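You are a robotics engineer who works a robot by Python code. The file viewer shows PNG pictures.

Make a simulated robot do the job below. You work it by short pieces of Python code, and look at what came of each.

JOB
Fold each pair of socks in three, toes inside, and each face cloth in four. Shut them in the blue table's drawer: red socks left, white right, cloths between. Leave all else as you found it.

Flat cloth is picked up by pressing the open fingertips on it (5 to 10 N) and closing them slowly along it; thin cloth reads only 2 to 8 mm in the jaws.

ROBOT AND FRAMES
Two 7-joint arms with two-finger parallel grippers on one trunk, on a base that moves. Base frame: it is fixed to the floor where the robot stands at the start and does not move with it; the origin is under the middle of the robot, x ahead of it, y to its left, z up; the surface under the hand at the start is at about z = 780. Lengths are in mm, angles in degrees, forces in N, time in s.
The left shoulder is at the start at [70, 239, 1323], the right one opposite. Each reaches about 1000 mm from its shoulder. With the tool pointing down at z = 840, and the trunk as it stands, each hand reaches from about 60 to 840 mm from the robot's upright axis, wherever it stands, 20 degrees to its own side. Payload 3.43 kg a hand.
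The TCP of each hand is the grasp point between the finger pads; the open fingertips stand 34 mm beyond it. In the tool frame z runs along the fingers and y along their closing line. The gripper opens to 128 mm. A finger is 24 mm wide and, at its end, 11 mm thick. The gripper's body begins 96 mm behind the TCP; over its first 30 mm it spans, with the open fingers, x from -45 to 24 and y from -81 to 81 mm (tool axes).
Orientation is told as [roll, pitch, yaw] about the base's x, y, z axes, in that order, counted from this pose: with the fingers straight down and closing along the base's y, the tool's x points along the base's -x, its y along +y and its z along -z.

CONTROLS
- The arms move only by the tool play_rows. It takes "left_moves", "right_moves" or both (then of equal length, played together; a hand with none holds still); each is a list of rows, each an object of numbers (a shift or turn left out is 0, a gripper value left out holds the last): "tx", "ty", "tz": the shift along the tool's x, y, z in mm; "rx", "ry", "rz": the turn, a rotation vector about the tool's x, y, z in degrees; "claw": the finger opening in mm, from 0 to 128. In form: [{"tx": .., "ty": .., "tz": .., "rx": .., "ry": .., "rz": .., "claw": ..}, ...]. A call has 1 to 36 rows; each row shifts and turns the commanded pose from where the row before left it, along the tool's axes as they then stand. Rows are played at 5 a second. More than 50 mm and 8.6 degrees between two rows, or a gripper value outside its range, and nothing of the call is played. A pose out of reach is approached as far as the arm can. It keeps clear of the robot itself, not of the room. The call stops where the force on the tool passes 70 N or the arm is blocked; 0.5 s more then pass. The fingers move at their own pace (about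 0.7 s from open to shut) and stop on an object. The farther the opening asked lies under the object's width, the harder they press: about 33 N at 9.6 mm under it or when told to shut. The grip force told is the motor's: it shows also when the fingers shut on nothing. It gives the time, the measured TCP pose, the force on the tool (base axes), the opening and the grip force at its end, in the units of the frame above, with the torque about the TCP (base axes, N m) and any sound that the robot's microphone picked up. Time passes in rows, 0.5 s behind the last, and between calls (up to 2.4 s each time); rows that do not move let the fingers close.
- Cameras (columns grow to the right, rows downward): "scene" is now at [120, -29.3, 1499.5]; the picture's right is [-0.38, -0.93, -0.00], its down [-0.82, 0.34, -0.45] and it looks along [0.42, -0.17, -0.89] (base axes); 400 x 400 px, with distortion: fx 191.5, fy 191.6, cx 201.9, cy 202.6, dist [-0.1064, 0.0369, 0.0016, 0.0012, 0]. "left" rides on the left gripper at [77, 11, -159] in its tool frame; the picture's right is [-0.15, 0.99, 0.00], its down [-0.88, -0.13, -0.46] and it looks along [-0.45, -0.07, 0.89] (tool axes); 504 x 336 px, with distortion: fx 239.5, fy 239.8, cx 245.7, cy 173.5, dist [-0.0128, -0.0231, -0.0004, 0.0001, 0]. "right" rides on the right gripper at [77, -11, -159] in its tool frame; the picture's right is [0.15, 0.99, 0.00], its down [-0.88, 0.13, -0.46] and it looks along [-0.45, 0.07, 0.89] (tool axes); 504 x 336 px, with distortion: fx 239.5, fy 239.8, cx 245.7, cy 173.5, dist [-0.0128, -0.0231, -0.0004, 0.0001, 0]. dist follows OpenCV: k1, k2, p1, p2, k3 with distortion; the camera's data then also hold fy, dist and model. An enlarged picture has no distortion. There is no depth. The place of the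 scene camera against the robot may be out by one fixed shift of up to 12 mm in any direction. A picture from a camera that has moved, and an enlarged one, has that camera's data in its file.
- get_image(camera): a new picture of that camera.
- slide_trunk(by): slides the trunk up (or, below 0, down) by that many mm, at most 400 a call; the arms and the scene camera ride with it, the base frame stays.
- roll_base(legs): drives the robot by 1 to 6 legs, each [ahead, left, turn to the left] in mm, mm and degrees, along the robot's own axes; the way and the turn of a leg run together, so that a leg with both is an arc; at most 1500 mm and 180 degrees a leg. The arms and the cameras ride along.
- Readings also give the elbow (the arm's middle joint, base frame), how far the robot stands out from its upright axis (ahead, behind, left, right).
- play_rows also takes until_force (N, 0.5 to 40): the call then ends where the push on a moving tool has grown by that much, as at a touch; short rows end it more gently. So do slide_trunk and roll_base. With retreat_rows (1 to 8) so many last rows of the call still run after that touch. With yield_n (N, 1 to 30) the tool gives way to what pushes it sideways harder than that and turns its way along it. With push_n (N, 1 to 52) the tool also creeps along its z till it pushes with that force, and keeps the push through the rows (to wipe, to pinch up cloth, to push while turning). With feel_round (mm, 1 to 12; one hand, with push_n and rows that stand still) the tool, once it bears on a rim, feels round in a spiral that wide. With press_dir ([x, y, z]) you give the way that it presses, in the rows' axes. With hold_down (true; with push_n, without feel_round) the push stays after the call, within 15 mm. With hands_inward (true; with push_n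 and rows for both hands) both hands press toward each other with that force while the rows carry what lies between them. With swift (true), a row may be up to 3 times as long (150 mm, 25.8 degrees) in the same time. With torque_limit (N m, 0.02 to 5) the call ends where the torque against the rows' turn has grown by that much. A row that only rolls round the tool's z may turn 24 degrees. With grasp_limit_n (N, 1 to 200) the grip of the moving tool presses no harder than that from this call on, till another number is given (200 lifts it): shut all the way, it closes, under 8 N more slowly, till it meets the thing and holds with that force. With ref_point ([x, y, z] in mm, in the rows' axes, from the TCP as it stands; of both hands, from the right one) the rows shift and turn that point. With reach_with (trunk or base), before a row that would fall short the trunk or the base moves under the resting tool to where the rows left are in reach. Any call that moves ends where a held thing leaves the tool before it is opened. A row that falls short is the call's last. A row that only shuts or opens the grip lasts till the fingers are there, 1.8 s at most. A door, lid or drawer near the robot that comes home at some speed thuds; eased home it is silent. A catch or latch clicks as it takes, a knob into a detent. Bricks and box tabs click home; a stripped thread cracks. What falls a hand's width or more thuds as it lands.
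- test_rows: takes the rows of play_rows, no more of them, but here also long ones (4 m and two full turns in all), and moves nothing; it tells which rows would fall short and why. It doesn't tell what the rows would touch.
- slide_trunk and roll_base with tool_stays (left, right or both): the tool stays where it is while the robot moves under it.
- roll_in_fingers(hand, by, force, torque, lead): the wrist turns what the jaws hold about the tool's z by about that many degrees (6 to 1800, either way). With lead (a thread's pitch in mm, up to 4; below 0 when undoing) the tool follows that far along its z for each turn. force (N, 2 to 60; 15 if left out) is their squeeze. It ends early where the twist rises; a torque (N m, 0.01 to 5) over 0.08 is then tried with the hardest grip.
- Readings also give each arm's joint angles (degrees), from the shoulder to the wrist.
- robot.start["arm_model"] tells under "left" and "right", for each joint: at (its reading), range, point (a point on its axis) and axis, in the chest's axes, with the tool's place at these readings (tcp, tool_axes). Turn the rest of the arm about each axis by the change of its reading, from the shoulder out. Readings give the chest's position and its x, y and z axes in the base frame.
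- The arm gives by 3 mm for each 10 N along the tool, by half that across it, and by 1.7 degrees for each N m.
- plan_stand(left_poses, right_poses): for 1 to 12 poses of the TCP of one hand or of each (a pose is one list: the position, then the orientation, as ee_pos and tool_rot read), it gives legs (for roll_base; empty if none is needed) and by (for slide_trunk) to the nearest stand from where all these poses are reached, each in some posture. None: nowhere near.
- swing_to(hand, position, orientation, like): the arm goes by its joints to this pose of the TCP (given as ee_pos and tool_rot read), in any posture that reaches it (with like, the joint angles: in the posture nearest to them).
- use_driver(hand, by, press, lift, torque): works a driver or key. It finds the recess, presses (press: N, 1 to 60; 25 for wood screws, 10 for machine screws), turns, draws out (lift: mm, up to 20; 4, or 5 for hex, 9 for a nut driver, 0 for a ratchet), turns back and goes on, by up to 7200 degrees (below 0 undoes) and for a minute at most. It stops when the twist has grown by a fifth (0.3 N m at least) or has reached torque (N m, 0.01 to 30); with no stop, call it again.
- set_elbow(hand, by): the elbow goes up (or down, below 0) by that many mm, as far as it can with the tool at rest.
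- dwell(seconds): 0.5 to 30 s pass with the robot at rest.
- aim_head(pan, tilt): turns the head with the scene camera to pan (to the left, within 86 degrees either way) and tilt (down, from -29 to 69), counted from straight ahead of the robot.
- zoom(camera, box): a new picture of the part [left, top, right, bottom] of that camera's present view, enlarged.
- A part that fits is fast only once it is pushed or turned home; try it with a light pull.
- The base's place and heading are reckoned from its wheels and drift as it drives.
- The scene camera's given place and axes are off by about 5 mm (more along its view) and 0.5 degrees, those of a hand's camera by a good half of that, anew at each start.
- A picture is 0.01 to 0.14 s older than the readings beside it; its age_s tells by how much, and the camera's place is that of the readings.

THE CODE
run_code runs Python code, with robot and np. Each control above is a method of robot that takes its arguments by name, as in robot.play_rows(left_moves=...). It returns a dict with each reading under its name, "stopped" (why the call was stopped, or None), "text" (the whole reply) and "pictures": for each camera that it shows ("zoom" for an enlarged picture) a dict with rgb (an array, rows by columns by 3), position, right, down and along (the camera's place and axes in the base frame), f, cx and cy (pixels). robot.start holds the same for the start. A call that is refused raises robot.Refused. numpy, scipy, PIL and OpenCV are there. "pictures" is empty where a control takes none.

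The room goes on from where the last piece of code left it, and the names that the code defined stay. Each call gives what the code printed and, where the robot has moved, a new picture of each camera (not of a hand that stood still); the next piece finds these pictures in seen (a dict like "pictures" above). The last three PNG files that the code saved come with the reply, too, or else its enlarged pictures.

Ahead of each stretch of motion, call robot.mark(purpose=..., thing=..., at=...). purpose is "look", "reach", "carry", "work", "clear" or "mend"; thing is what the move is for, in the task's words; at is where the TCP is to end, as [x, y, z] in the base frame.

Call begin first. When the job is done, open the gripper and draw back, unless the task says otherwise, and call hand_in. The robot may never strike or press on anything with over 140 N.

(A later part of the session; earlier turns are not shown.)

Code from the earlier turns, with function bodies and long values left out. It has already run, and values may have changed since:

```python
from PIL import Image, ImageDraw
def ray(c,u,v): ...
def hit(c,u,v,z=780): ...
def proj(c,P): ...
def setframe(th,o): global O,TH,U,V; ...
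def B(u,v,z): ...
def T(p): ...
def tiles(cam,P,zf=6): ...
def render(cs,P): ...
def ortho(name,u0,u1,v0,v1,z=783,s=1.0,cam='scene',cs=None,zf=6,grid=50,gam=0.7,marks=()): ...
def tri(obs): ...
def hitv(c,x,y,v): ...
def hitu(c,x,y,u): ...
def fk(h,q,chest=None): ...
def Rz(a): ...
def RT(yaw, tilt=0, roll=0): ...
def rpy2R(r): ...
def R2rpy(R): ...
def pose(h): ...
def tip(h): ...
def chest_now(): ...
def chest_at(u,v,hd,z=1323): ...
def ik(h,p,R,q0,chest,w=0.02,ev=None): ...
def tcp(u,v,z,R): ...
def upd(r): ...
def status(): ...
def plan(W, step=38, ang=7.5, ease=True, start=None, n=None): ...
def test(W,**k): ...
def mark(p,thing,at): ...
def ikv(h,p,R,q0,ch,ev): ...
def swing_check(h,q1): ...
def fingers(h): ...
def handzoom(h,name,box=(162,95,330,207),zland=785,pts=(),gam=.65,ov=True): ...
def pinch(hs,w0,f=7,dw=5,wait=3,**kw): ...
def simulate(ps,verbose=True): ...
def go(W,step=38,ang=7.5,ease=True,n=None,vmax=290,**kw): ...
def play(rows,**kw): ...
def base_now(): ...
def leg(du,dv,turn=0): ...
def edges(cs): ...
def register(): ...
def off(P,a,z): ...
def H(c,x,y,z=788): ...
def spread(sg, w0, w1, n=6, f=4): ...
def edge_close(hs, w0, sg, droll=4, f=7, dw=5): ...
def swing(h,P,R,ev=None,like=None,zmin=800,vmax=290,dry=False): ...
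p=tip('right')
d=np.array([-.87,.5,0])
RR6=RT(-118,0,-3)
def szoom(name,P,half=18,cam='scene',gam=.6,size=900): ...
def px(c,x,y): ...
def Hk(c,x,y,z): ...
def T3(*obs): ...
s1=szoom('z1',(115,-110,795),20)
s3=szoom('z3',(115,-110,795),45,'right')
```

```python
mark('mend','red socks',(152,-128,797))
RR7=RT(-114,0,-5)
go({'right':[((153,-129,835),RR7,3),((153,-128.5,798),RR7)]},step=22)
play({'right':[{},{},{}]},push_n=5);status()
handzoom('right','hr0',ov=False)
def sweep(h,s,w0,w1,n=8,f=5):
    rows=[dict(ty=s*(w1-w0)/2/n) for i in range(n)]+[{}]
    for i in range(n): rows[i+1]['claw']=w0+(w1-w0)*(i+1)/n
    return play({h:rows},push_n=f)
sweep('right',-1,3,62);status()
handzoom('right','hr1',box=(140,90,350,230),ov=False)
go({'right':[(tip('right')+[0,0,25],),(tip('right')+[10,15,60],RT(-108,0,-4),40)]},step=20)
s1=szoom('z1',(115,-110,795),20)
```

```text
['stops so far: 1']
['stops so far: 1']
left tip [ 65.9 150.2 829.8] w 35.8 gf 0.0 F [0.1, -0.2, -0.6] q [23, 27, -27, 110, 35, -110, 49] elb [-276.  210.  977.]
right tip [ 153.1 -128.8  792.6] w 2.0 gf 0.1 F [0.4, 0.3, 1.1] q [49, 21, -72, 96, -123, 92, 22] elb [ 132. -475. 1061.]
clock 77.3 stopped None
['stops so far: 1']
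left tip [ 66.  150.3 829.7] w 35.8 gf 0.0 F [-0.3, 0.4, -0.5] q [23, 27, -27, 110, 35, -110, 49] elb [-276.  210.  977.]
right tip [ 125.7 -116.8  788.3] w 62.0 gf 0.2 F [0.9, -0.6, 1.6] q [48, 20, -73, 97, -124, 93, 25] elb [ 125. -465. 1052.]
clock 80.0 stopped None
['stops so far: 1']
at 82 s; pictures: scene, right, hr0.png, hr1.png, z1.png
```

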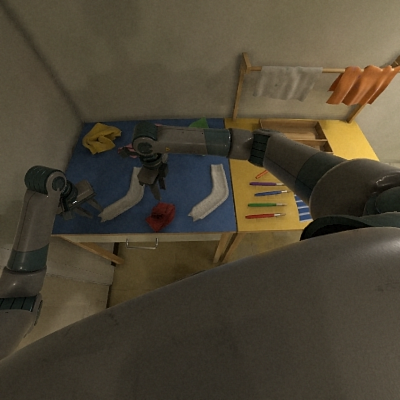

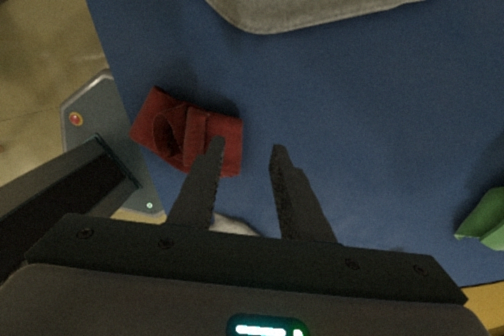

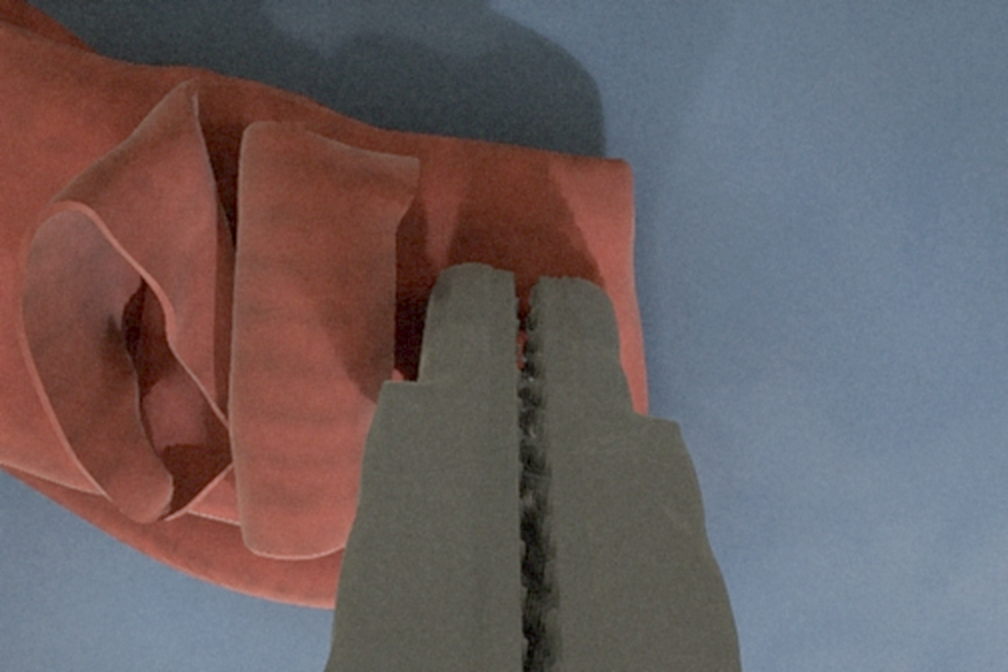

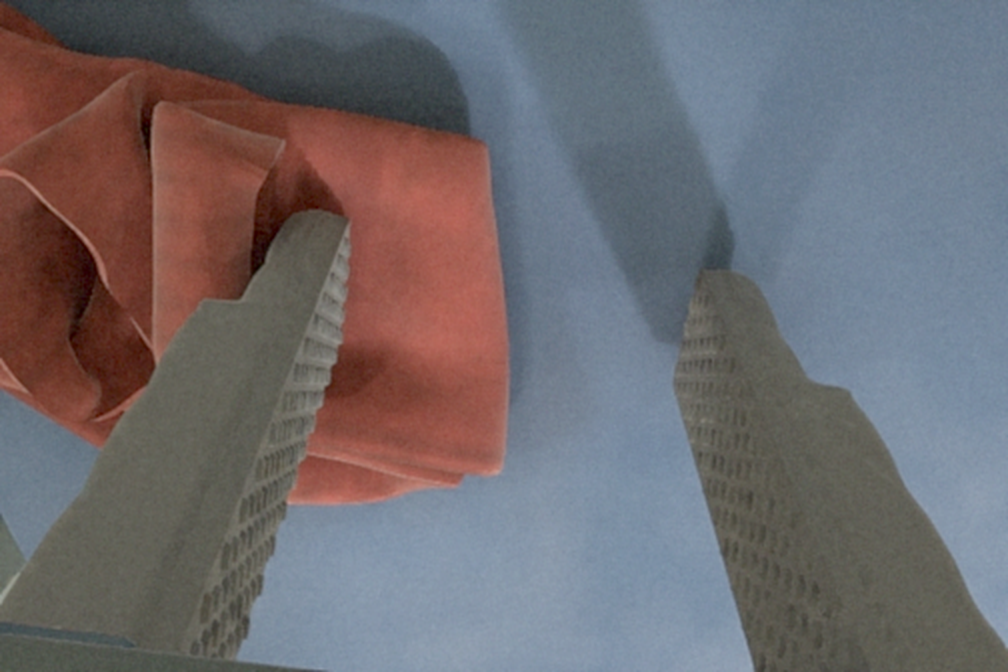

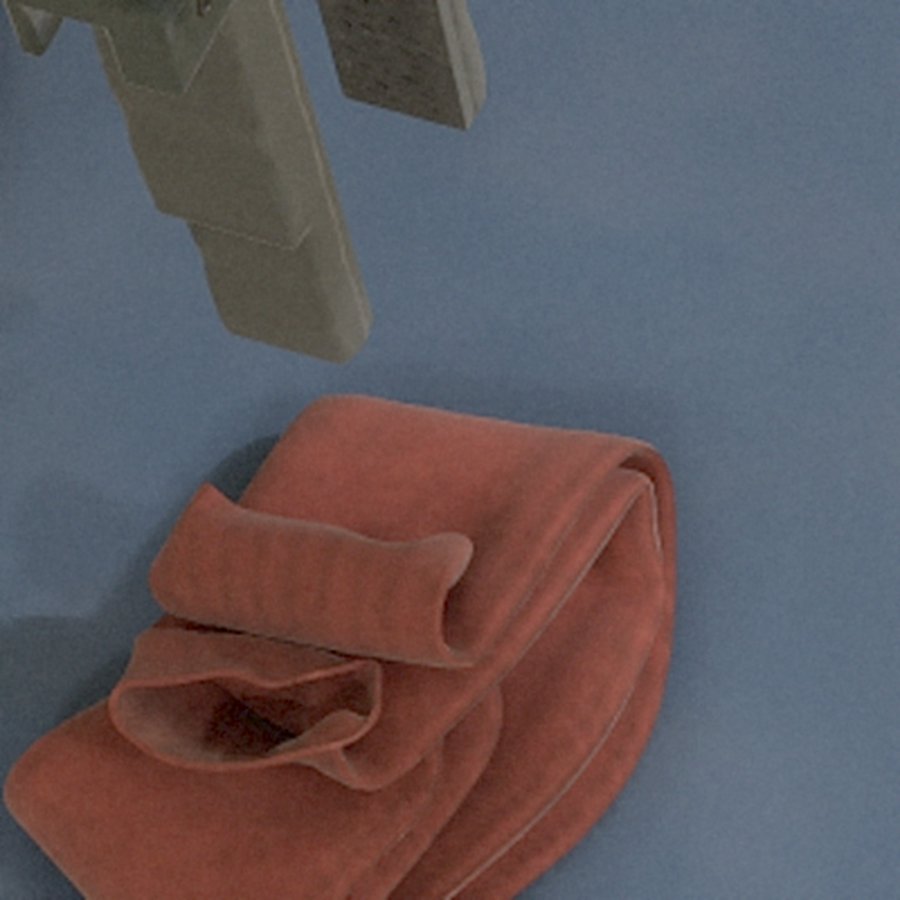

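```python
s1=szoom('z1',(75,-90,795),20)
s3=szoom('z3',(75,-90,795),45,'right')
s2=szoom('z2',(75,-90,795),45,'left')
```

```text
at 82 s; pictures: z1.png, z3.png, z2.png
```

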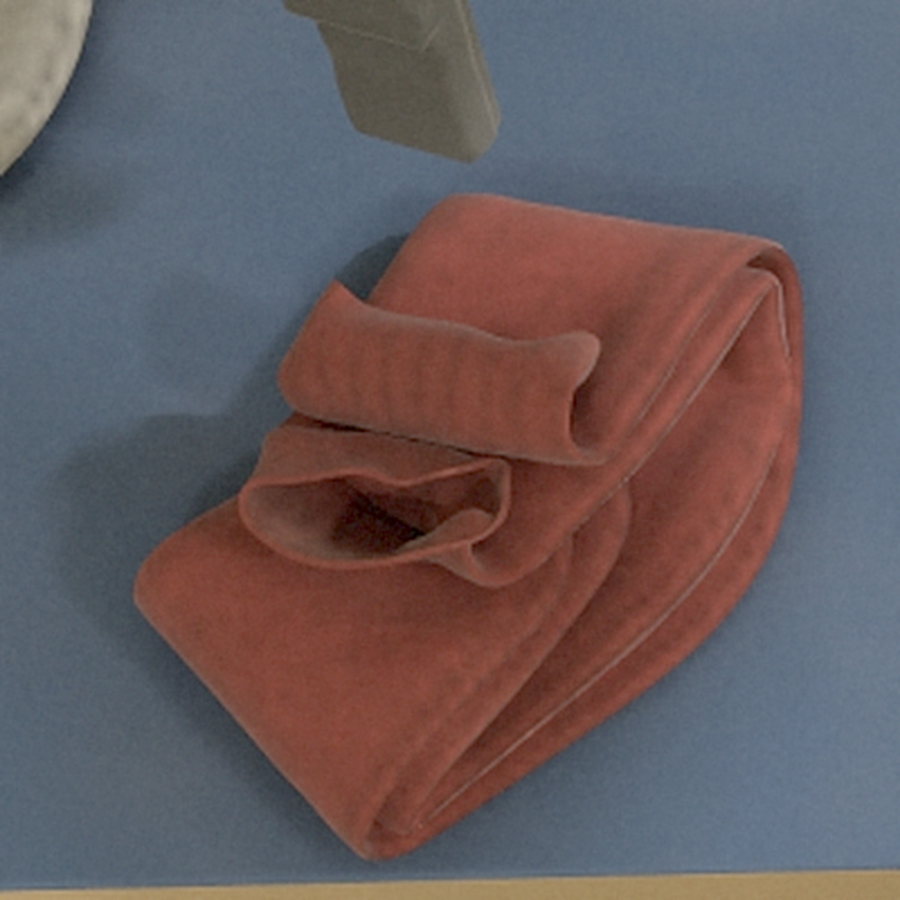

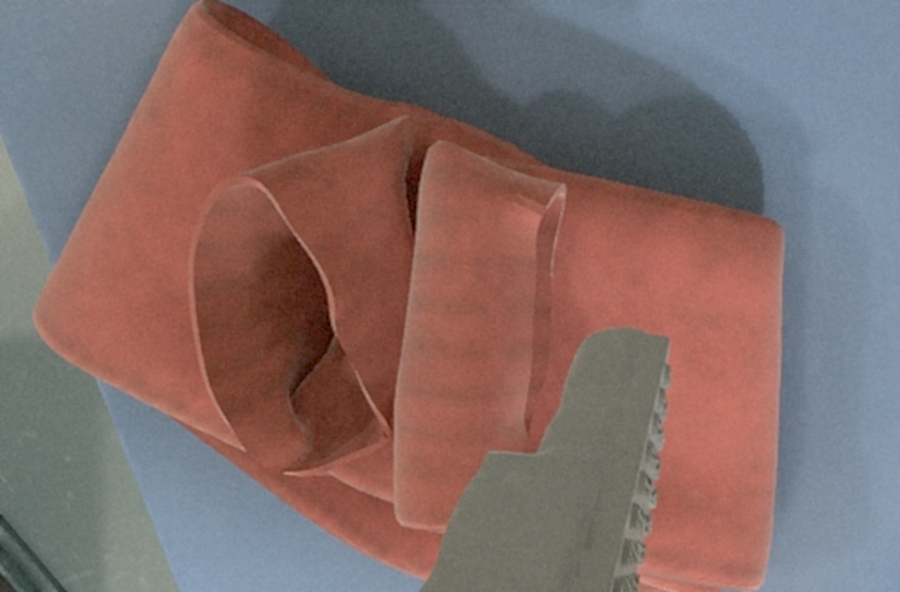

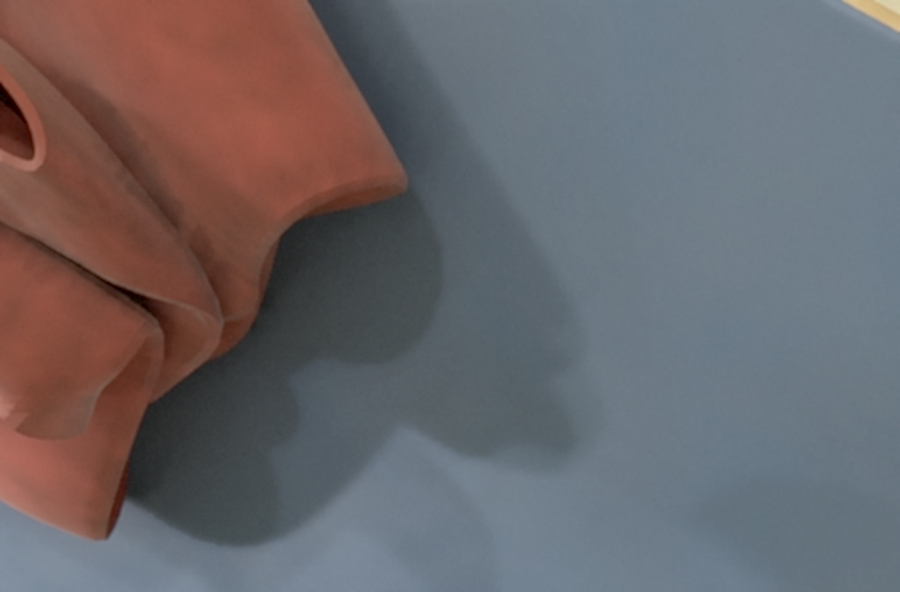

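```python
print(T3((s1,335,282),(s3,563,186)),Hk(s1,597,338,821))
print(T3((s1,280,380),(s3,437,143)),T3((s1,595,462),(s3,403,523)))
print(T3((s1,452,196),(s3,780,225)),T3((s1,775,243),(s3,763,585)),T3((s1,137,590),(s3,203,2)),T3((s1,368,855),(s3,35,318)))
print(Hk(s3,780,400,794),Hk(s3,535,330,818),Hk(s3,405,330,812),Hk(s3,192,280,815))
```

```text
(array([101.1, -70.6, 812.1]), array([1.3, 1.3])) [  84.  -119.4  821. ]
(array([ 83.1, -62. , 809.3]), array([1.4, 1.4])) (array([  63.3, -119.9,  814.6]), array([0.7, 0.7]))
(array([129.3, -85.6, 791.4]), array([1.5, 1.5])) (array([ 116. , -147.2,  795.9]), array([1.4, 1.4])) (array([ 48.4, -37.4, 796.2]), array([1.9, 1.9])) (array([ -0.1, -81.9, 791.7]), array([2., 2.]))
[ 125.4 -115.4  794. ] [ 94.1 -91.  818. ] [ 72.  -89.7 812. ] [ 42.5 -76.5 815. ]
at 82 s; pictures: none, as the robot has not moved
```

```python
mark('mend','red socks',(105,-107,792))
RR7=RT(-112,0,-20)
go({'right':[((108,-108,828),RR7,3),((105,-107,792),RR7)]},step=22)
play({'right':[{},{},{},{}]},push_n=6);status()
handzoom('right','hr0',ov=False);s1=szoom('z1',(75,-90,795),20)
```

```text
['stops so far: 1']
['stops so far: 1']
left tip [ 65.9 150.  829.8] w 35.8 gf 0.0 F [0.1, 0.4, -0.9] q [23, 27, -27, 110, 35, -110, 49] elb [-276.  210.  977.]
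right tip [ 104.8 -106.5  790.2] w 2.0 gf 0.2 F [1.0, -1.3, 5.3] q [46, 20, -68, 92, -112, 89, 15] elb [ 119. -474. 1045.]
clock 84.9 stopped None
at 85 s; pictures: scene, right, hr0.png, z1.png
```

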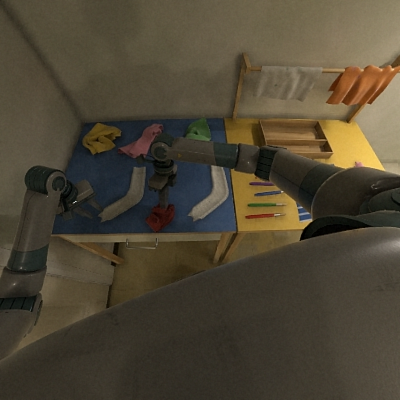

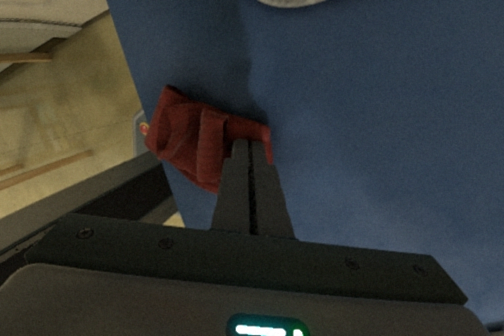

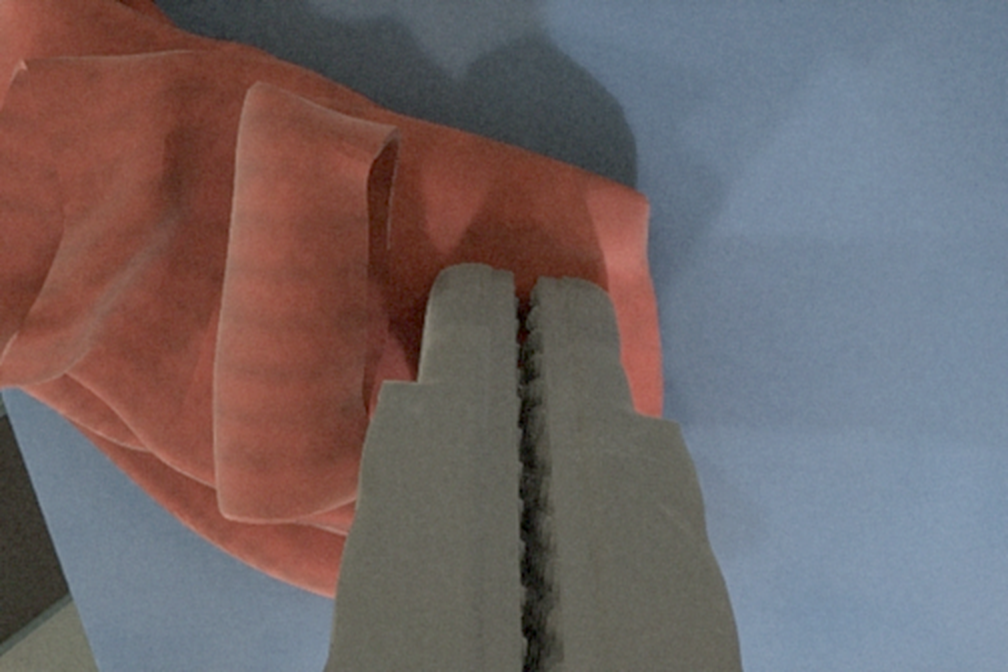

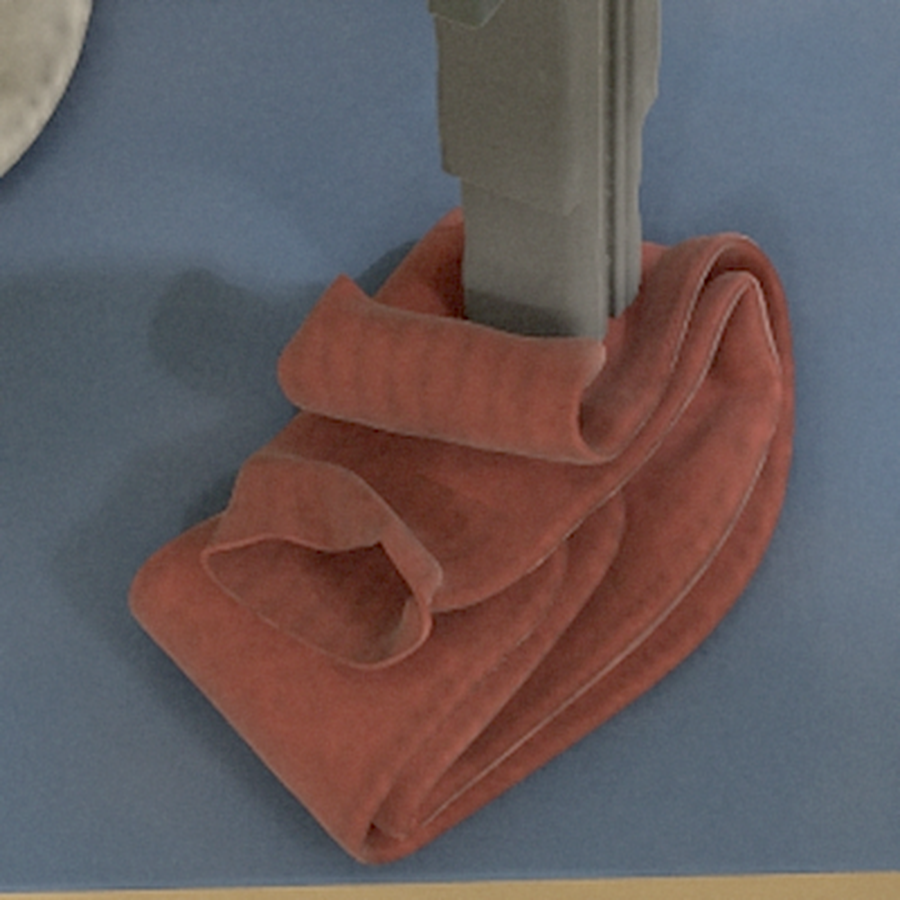

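```python
sweep('right',-1,3,58,n=9,f=6);status()
handzoom('right','hr1',box=(140,90,350,230),ov=False);s1=szoom('z1',(75,-90,795),20)
```

```text
['stops so far: 1']
left tip [ 65.8 150.1 829.9] w 35.8 gf 0.0 F [-0.3, 0.0, -0.5] q [23, 27, -27, 110, 35, -110, 49] elb [-276.  210.  977.]
right tip [ 79.8 -96.  795.9] w 58.2 gf 0.0 F [0.7, -1.9, 5.5] q [46, 19, -69, 95, -113, 89, 19] elb [ 115. -465. 1040.]
clock 91.9 stopped None
at 92 s; pictures: scene, right, hr1.png, z1.png
```

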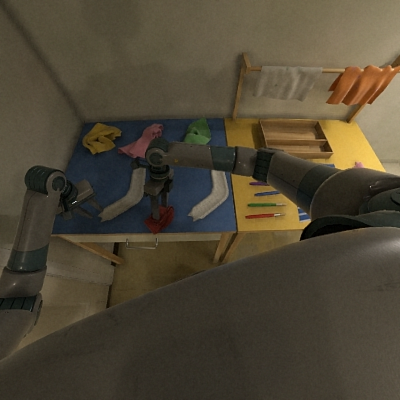

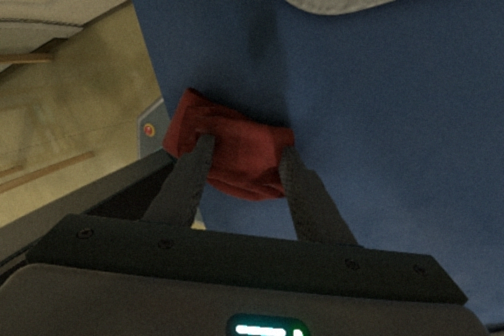

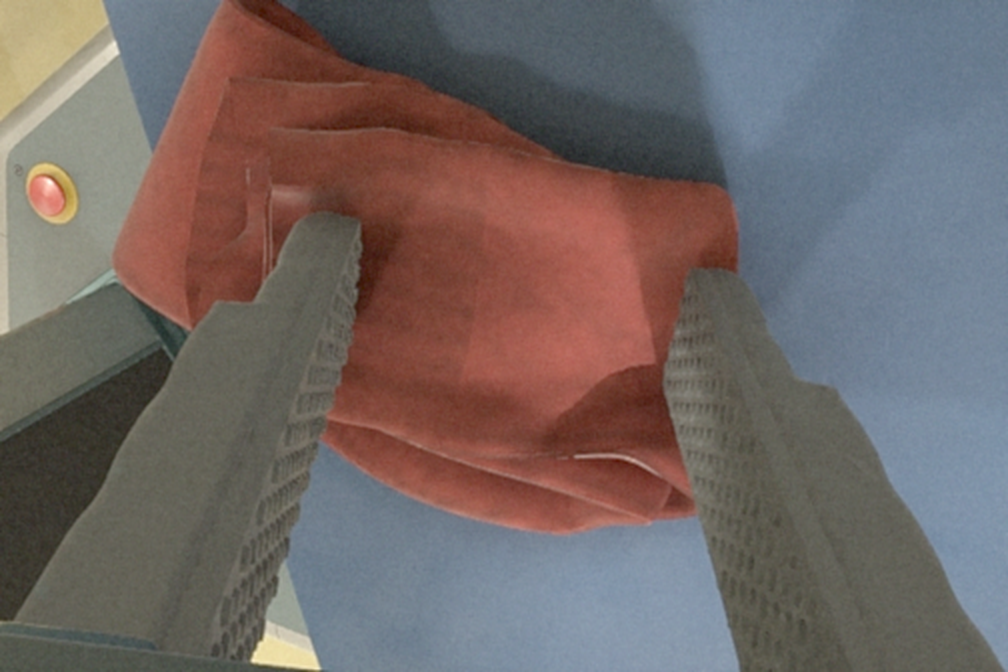

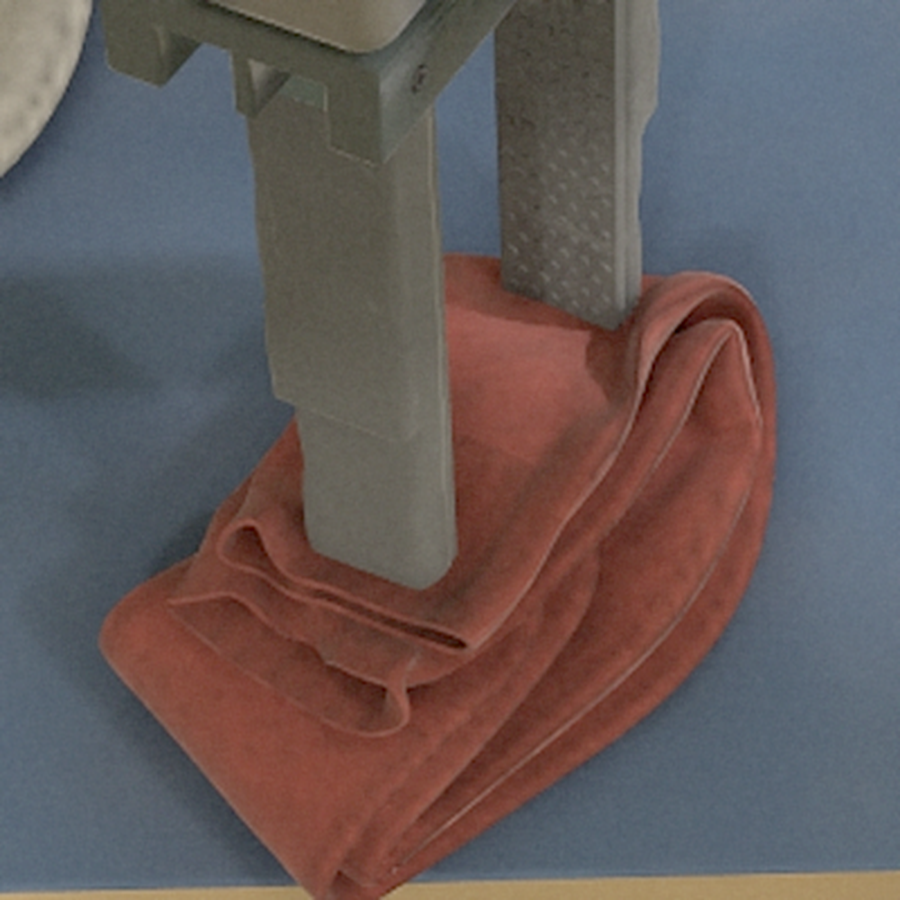

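```python
cl=handzoom('left','hl');a=H(cl,578,105,783);b=H(cl,598,290,783);print(a,b)
tm=(a+b)/2;ax=np.array([.545,-.838,0]);pt=tm+ax*15
mark('reach','white socks',(308,27,783))
RLw=RT(34,5,-4);RRw=RT(-89,-6,-4)
go({'right':[(tip('right')+[5,0,30],),((170,-50,850),RT(-102,-3,-10),40),((300,22,825),RRw,30),((308,26,803),RRw)],'left':[(None,),(None,),((pt[0],pt[1],815),RLw,32),((pt[0],pt[1],803),RLw)]});status()
cr=handzoom('right','hr');cl=handzoom('left','hl');s1=szoom('z1',(70,-90,795),20)
```

```text
[ 43.6 152.4 783. ] [ 72.1 171.7 783. ]
['stops so far: 1']
left tip [ 66.  149.9 803. ] w 32.8 gf 0.0 F [0.0, 0.6, 0.6] q [24, 30, -32, 107, 38, -103, 51] elb [-285.  228.  987.]
right tip [307.6  25.5 799.3] w 30.4 gf 0.1 F [0.2, -0.3, 0.2] q [64, -5, -72, 33, -113, 77, -35] elb [ 127. -267. 1150.]
clock 94.6 stopped None
at 95 s; pictures: scene, right, left, hr.png, hl.png, z1.png
```

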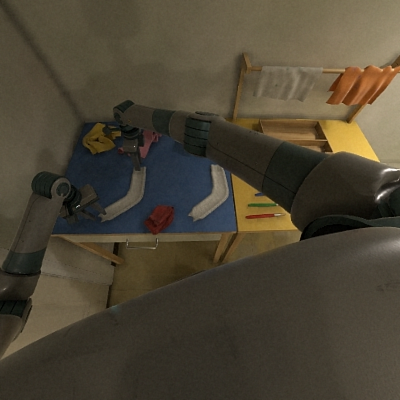

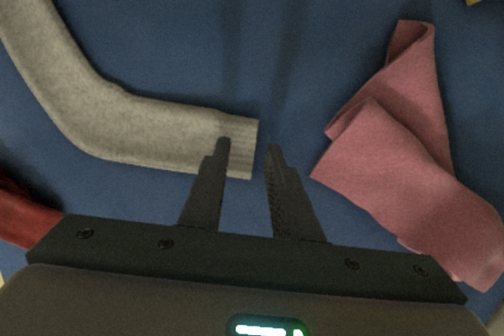

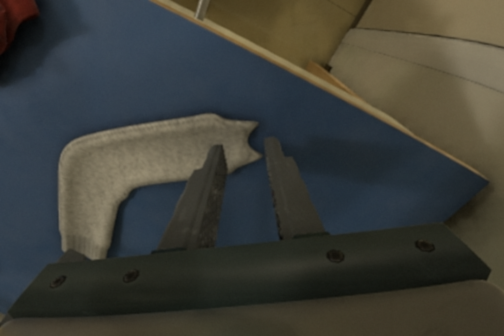

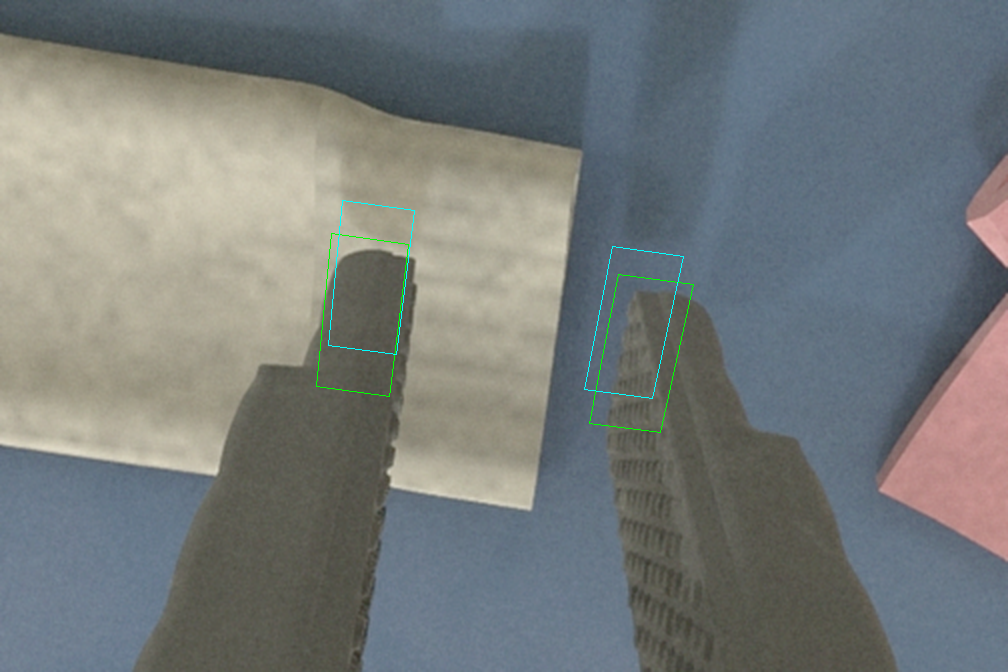

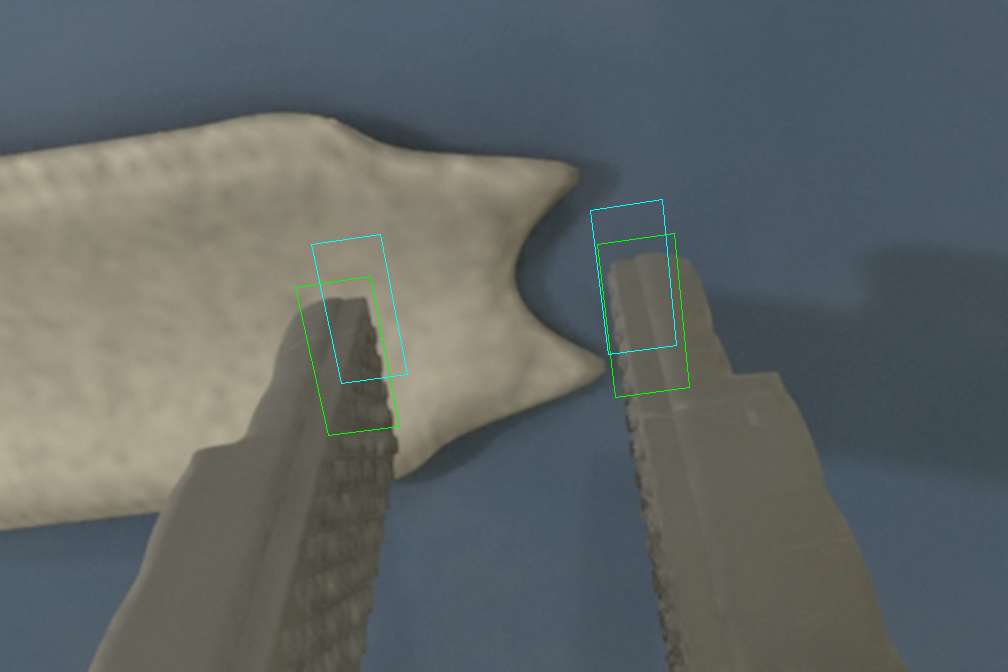

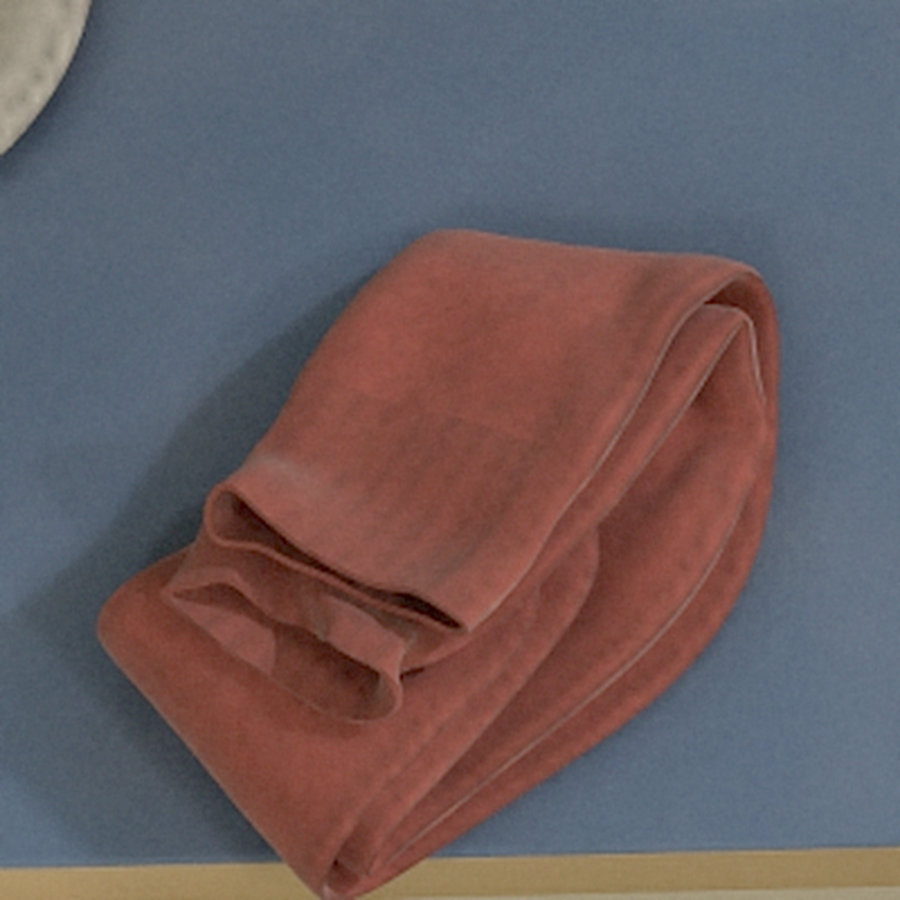

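```python
RRw=RT(-89,-9,-4)
mark('reach','white socks',(295,25,783))
go({'left':[((67.8,150.3,782),RLw)],'right':[((306.5,26,782.5),RRw)]},step=15)
play({'left':[{},{},{}],'right':[{},{},{}]},push_n=7);status()
edge_close(['left','right'],31,{'left':1,'right':1},droll=1.5);status()
cr=handzoom('right','hr',ov=False);cl=handzoom('left','hl',ov=False)
```

```text
['stops so far: 1']
['stops so far: 1']
left tip [ 67.5 149.9 783. ] w 32.8 gf 0.4 F [-0.6, 0.2, 6.8] q [23, 30, -33, 104, 37, -100, 50] elb [-288.  222.  983.]
right tip [306.4  26.9 783.8] w 30.0 gf 0.0 F [-1.8, -2.0, 6.1] q [62, -3, -72, 35, -114, 73, -35] elb [ 128. -281. 1136.]
clock 96.6 stopped None
['stops so far: 1']
left tip [ 75.3 139.7 782.7] w 2.0 gf 15.5 F [-1.0, 1.4, 7.0] q [23, 29, -32, 104, 37, -99, 50] elb [-284.  217.  980.]
right tip [293.5  27.9 783.8] w 3.2 gf 25.1 F [1.0, -2.0, 6.7] q [62, -3, -71, 38, -113, 74, -34] elb [ 128. -286. 1132.]
clock 103.2 stopped None
at 103 s; pictures: scene, right, left, hr.png, hl.png
```

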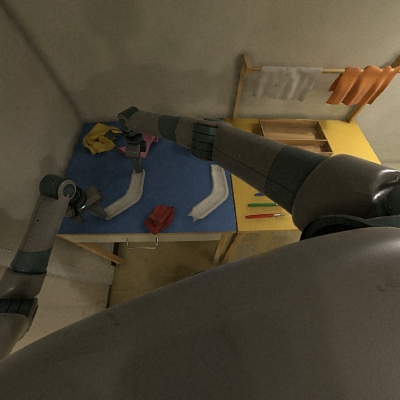

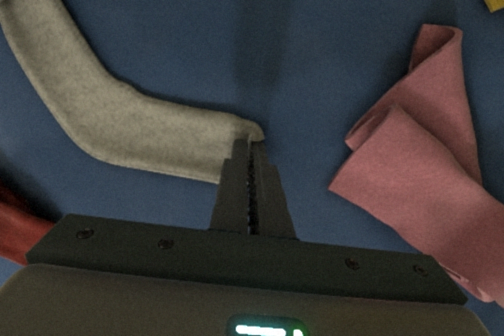

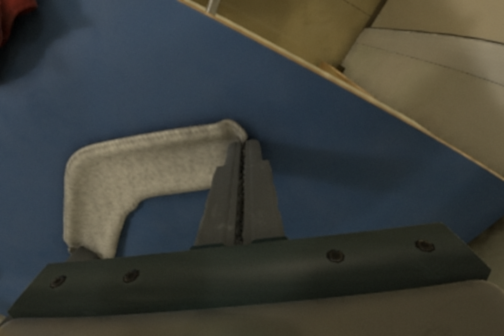

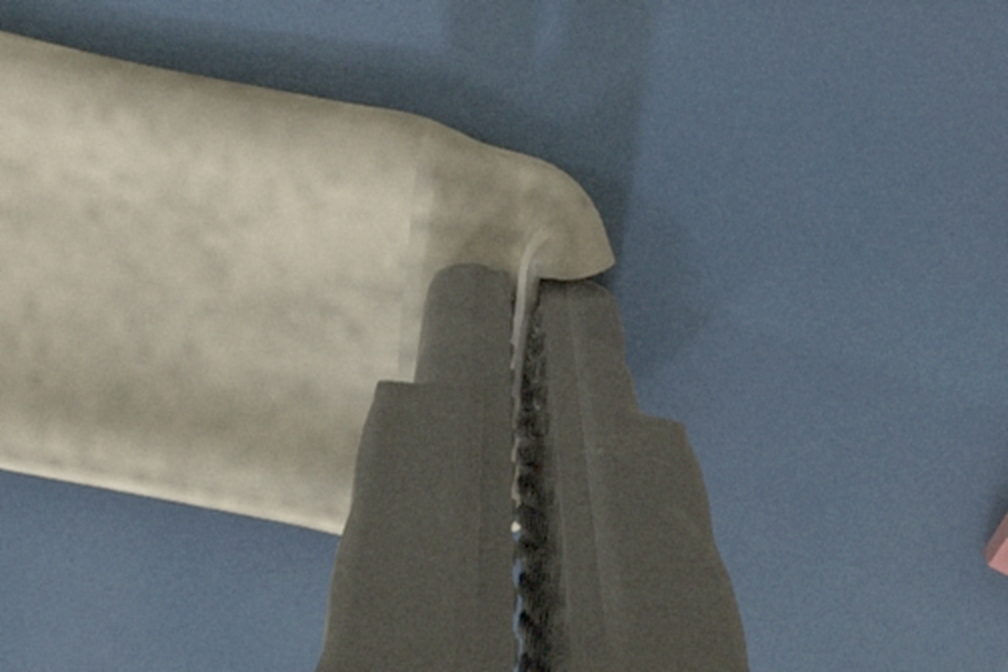

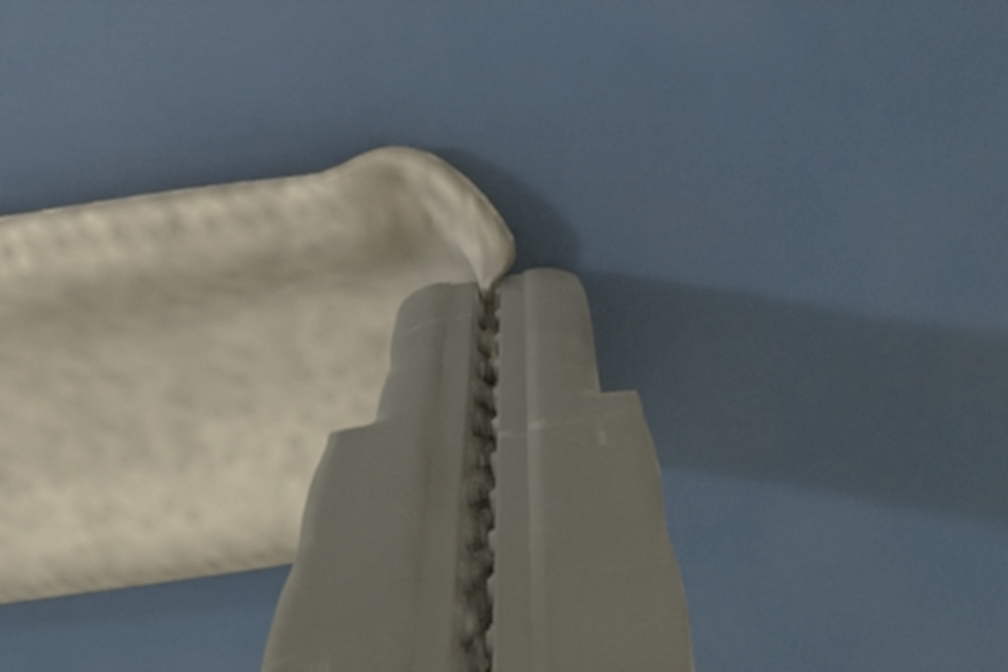

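```python
nv=np.array([-.4,-.917,0]);PL=np.array([73,-236,788.]);PR=np.array([298,-334,788.])
mark('carry','white socks',PL)
RLc=RT(38,14,-4);RRc=RT(-85,-6,-4)
W={'left':[((78,125,830),RT(34,12,-4)),((80,40,895),RT(35,20,-4)),((62,-200,903),RT(38,18,-4)),(off(PL,70,98),RLc)],
   'right':[((291,16,830),RRw),((297,-66,895),RT(-88,-9,-4)),((283,-300,903),RRc),(off(PR,70,98)+[-3,1,0],RRc)]}
rows,ps=plan(W);simulate(ps)
go(W);status()
_=ortho('top',0,380,-450,-150,s=2.5,z=790)
cl=handzoom('left','hl',box=(30,50,360,270),ov=False);cr=handzoom('right','hr',box=(0,0,330,220),ov=False)
```

```text
sim left err 0.0 elbow v max 220 min z 972 end [ -46.   -1. 1055.] q [50, -9, -88, 108, 39, -114, 122]
 sim right err 0.0 elbow v max -298 min z 1136 end [ 113. -712. 1182.] q [53, 57, -66, 104, -103, 84, -32]
['stops so far: 1']
left tip [  44.1 -301.   883.5] w 2.0 gf 15.2 F [0.4, 0.8, 0.0] q [66, -10, -101, 110, 53, -100, 137] elb [  11.   11. 1149.]
right tip [ 266.7 -398.8  881.6] w 3.2 gf 24.7 F [0.5, 0.1, -0.1] q [53, 58, -66, 105, -104, 84, -30] elb [ 113. -717. 1181.]
clock 107.5 stopped None
at 108 s; pictures: scene, right, left, top.png, hl.png, hr.png
```

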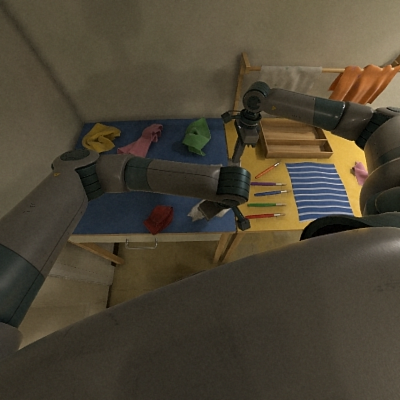

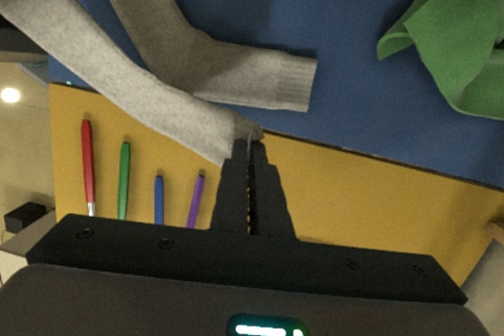

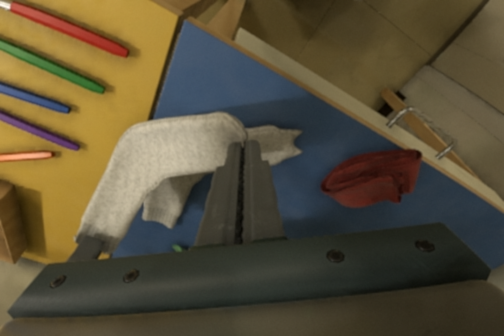

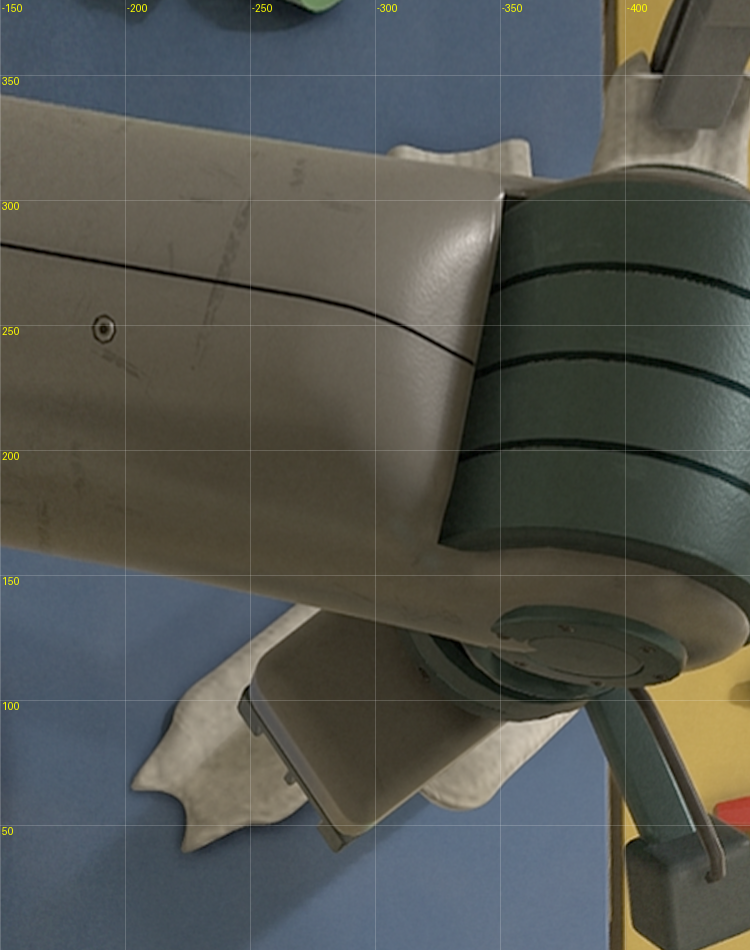

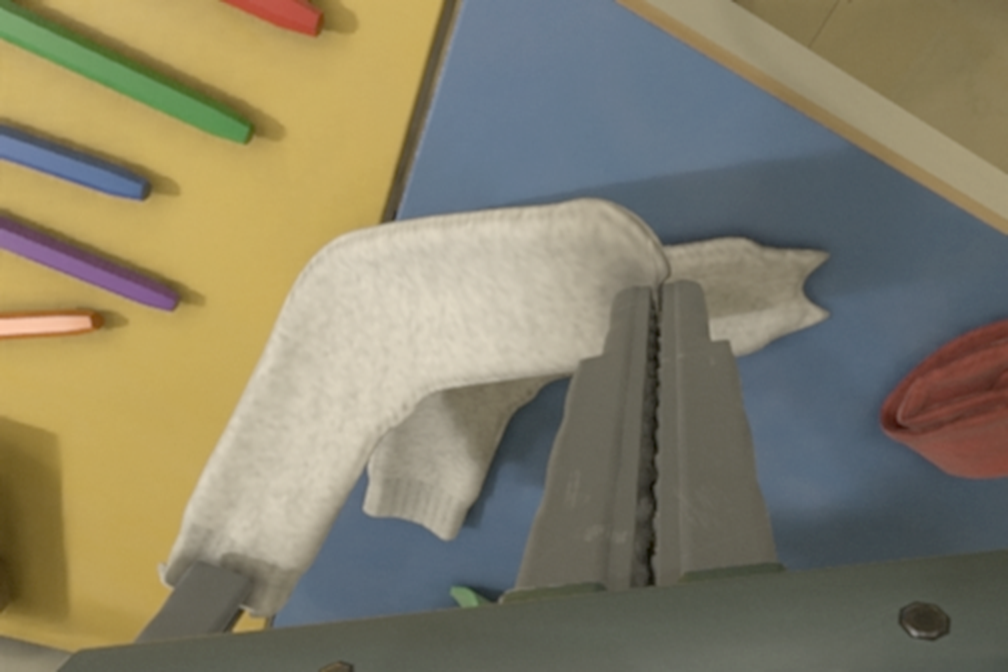

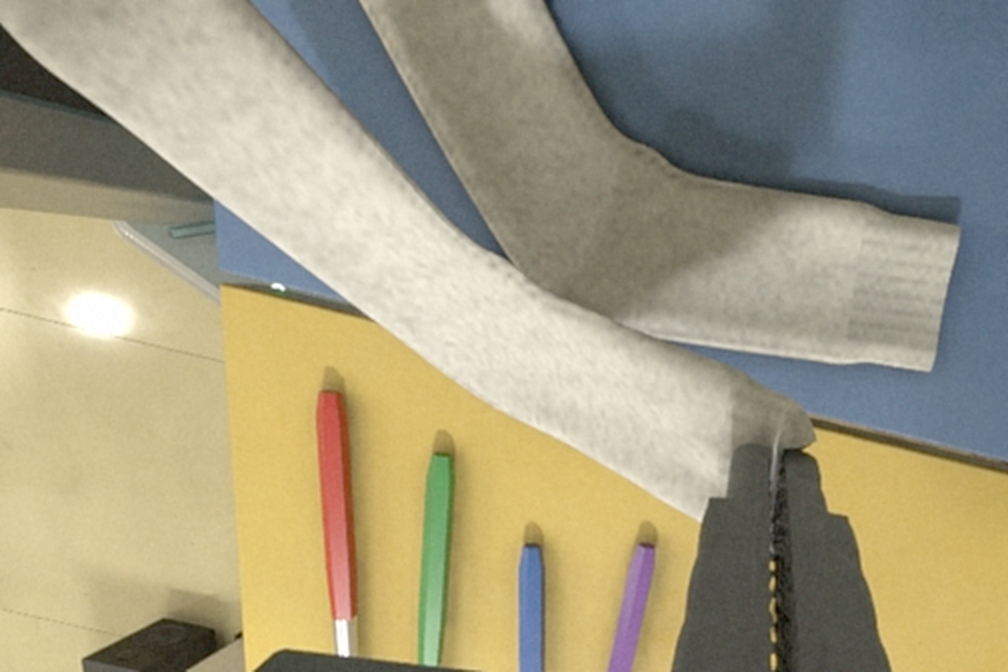

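```python
a=H(cl,829,254,783);b=H(cl,829,315,783);c1=H(cr,959,226,783);c2=H(cr,932,370,783);print(a,b,c1,c2)
PL=np.r_[((a+b)/2)[:2]+np.array([19.5,-23.5]),788];PR=np.r_[((c1+c2)/2)[:2]+np.array([-23,-1]),788];print(PL,PR)
RLd=RT(38,6,-2);RRd=RT(-85,-4,-2)
arc=[(46,76),(21,51),(5,22),(0,0)]
go({'left':[(off(PL,a_,z),RLd if i else RT(38,10,-3)) for i,(a_,z) in enumerate(arc)],'right':[(off(PR,a_,z),RRd) for a_,z in arc]},step=18);status()
cl=handzoom('left','hl',box=(30,50,360,270),ov=False);cr=handzoom('right','hr',box=(0,0,330,220),ov=False)
```

```text
[  45.5 -218.9  783. ] [  72.4 -198.1  783. ] [ 321.  -302.7  783. ] [ 329.1 -361.1  783. ]
[  78.45 -232.    788.  ] [ 302.05 -332.9   788.  ]
['stops so far: 1']
left tip [  78.2 -232.   788.1] w 1.8 gf 15.0 F [0.5, 0.1, 0.3] q [61, 1, -102, 100, 53, -85, 122] elb [ -23.   86. 1112.]
right tip [ 301.7 -332.5  788.4] w 3.2 gf 24.2 F [-0.3, -0.6, 0.6] q [51, 44, -70, 90, -113, 79, -32] elb [ 137. -633. 1126.]
clock 110.0 stopped None
at 110 s; pictures: scene, right, left, hl.png, hr.png
```

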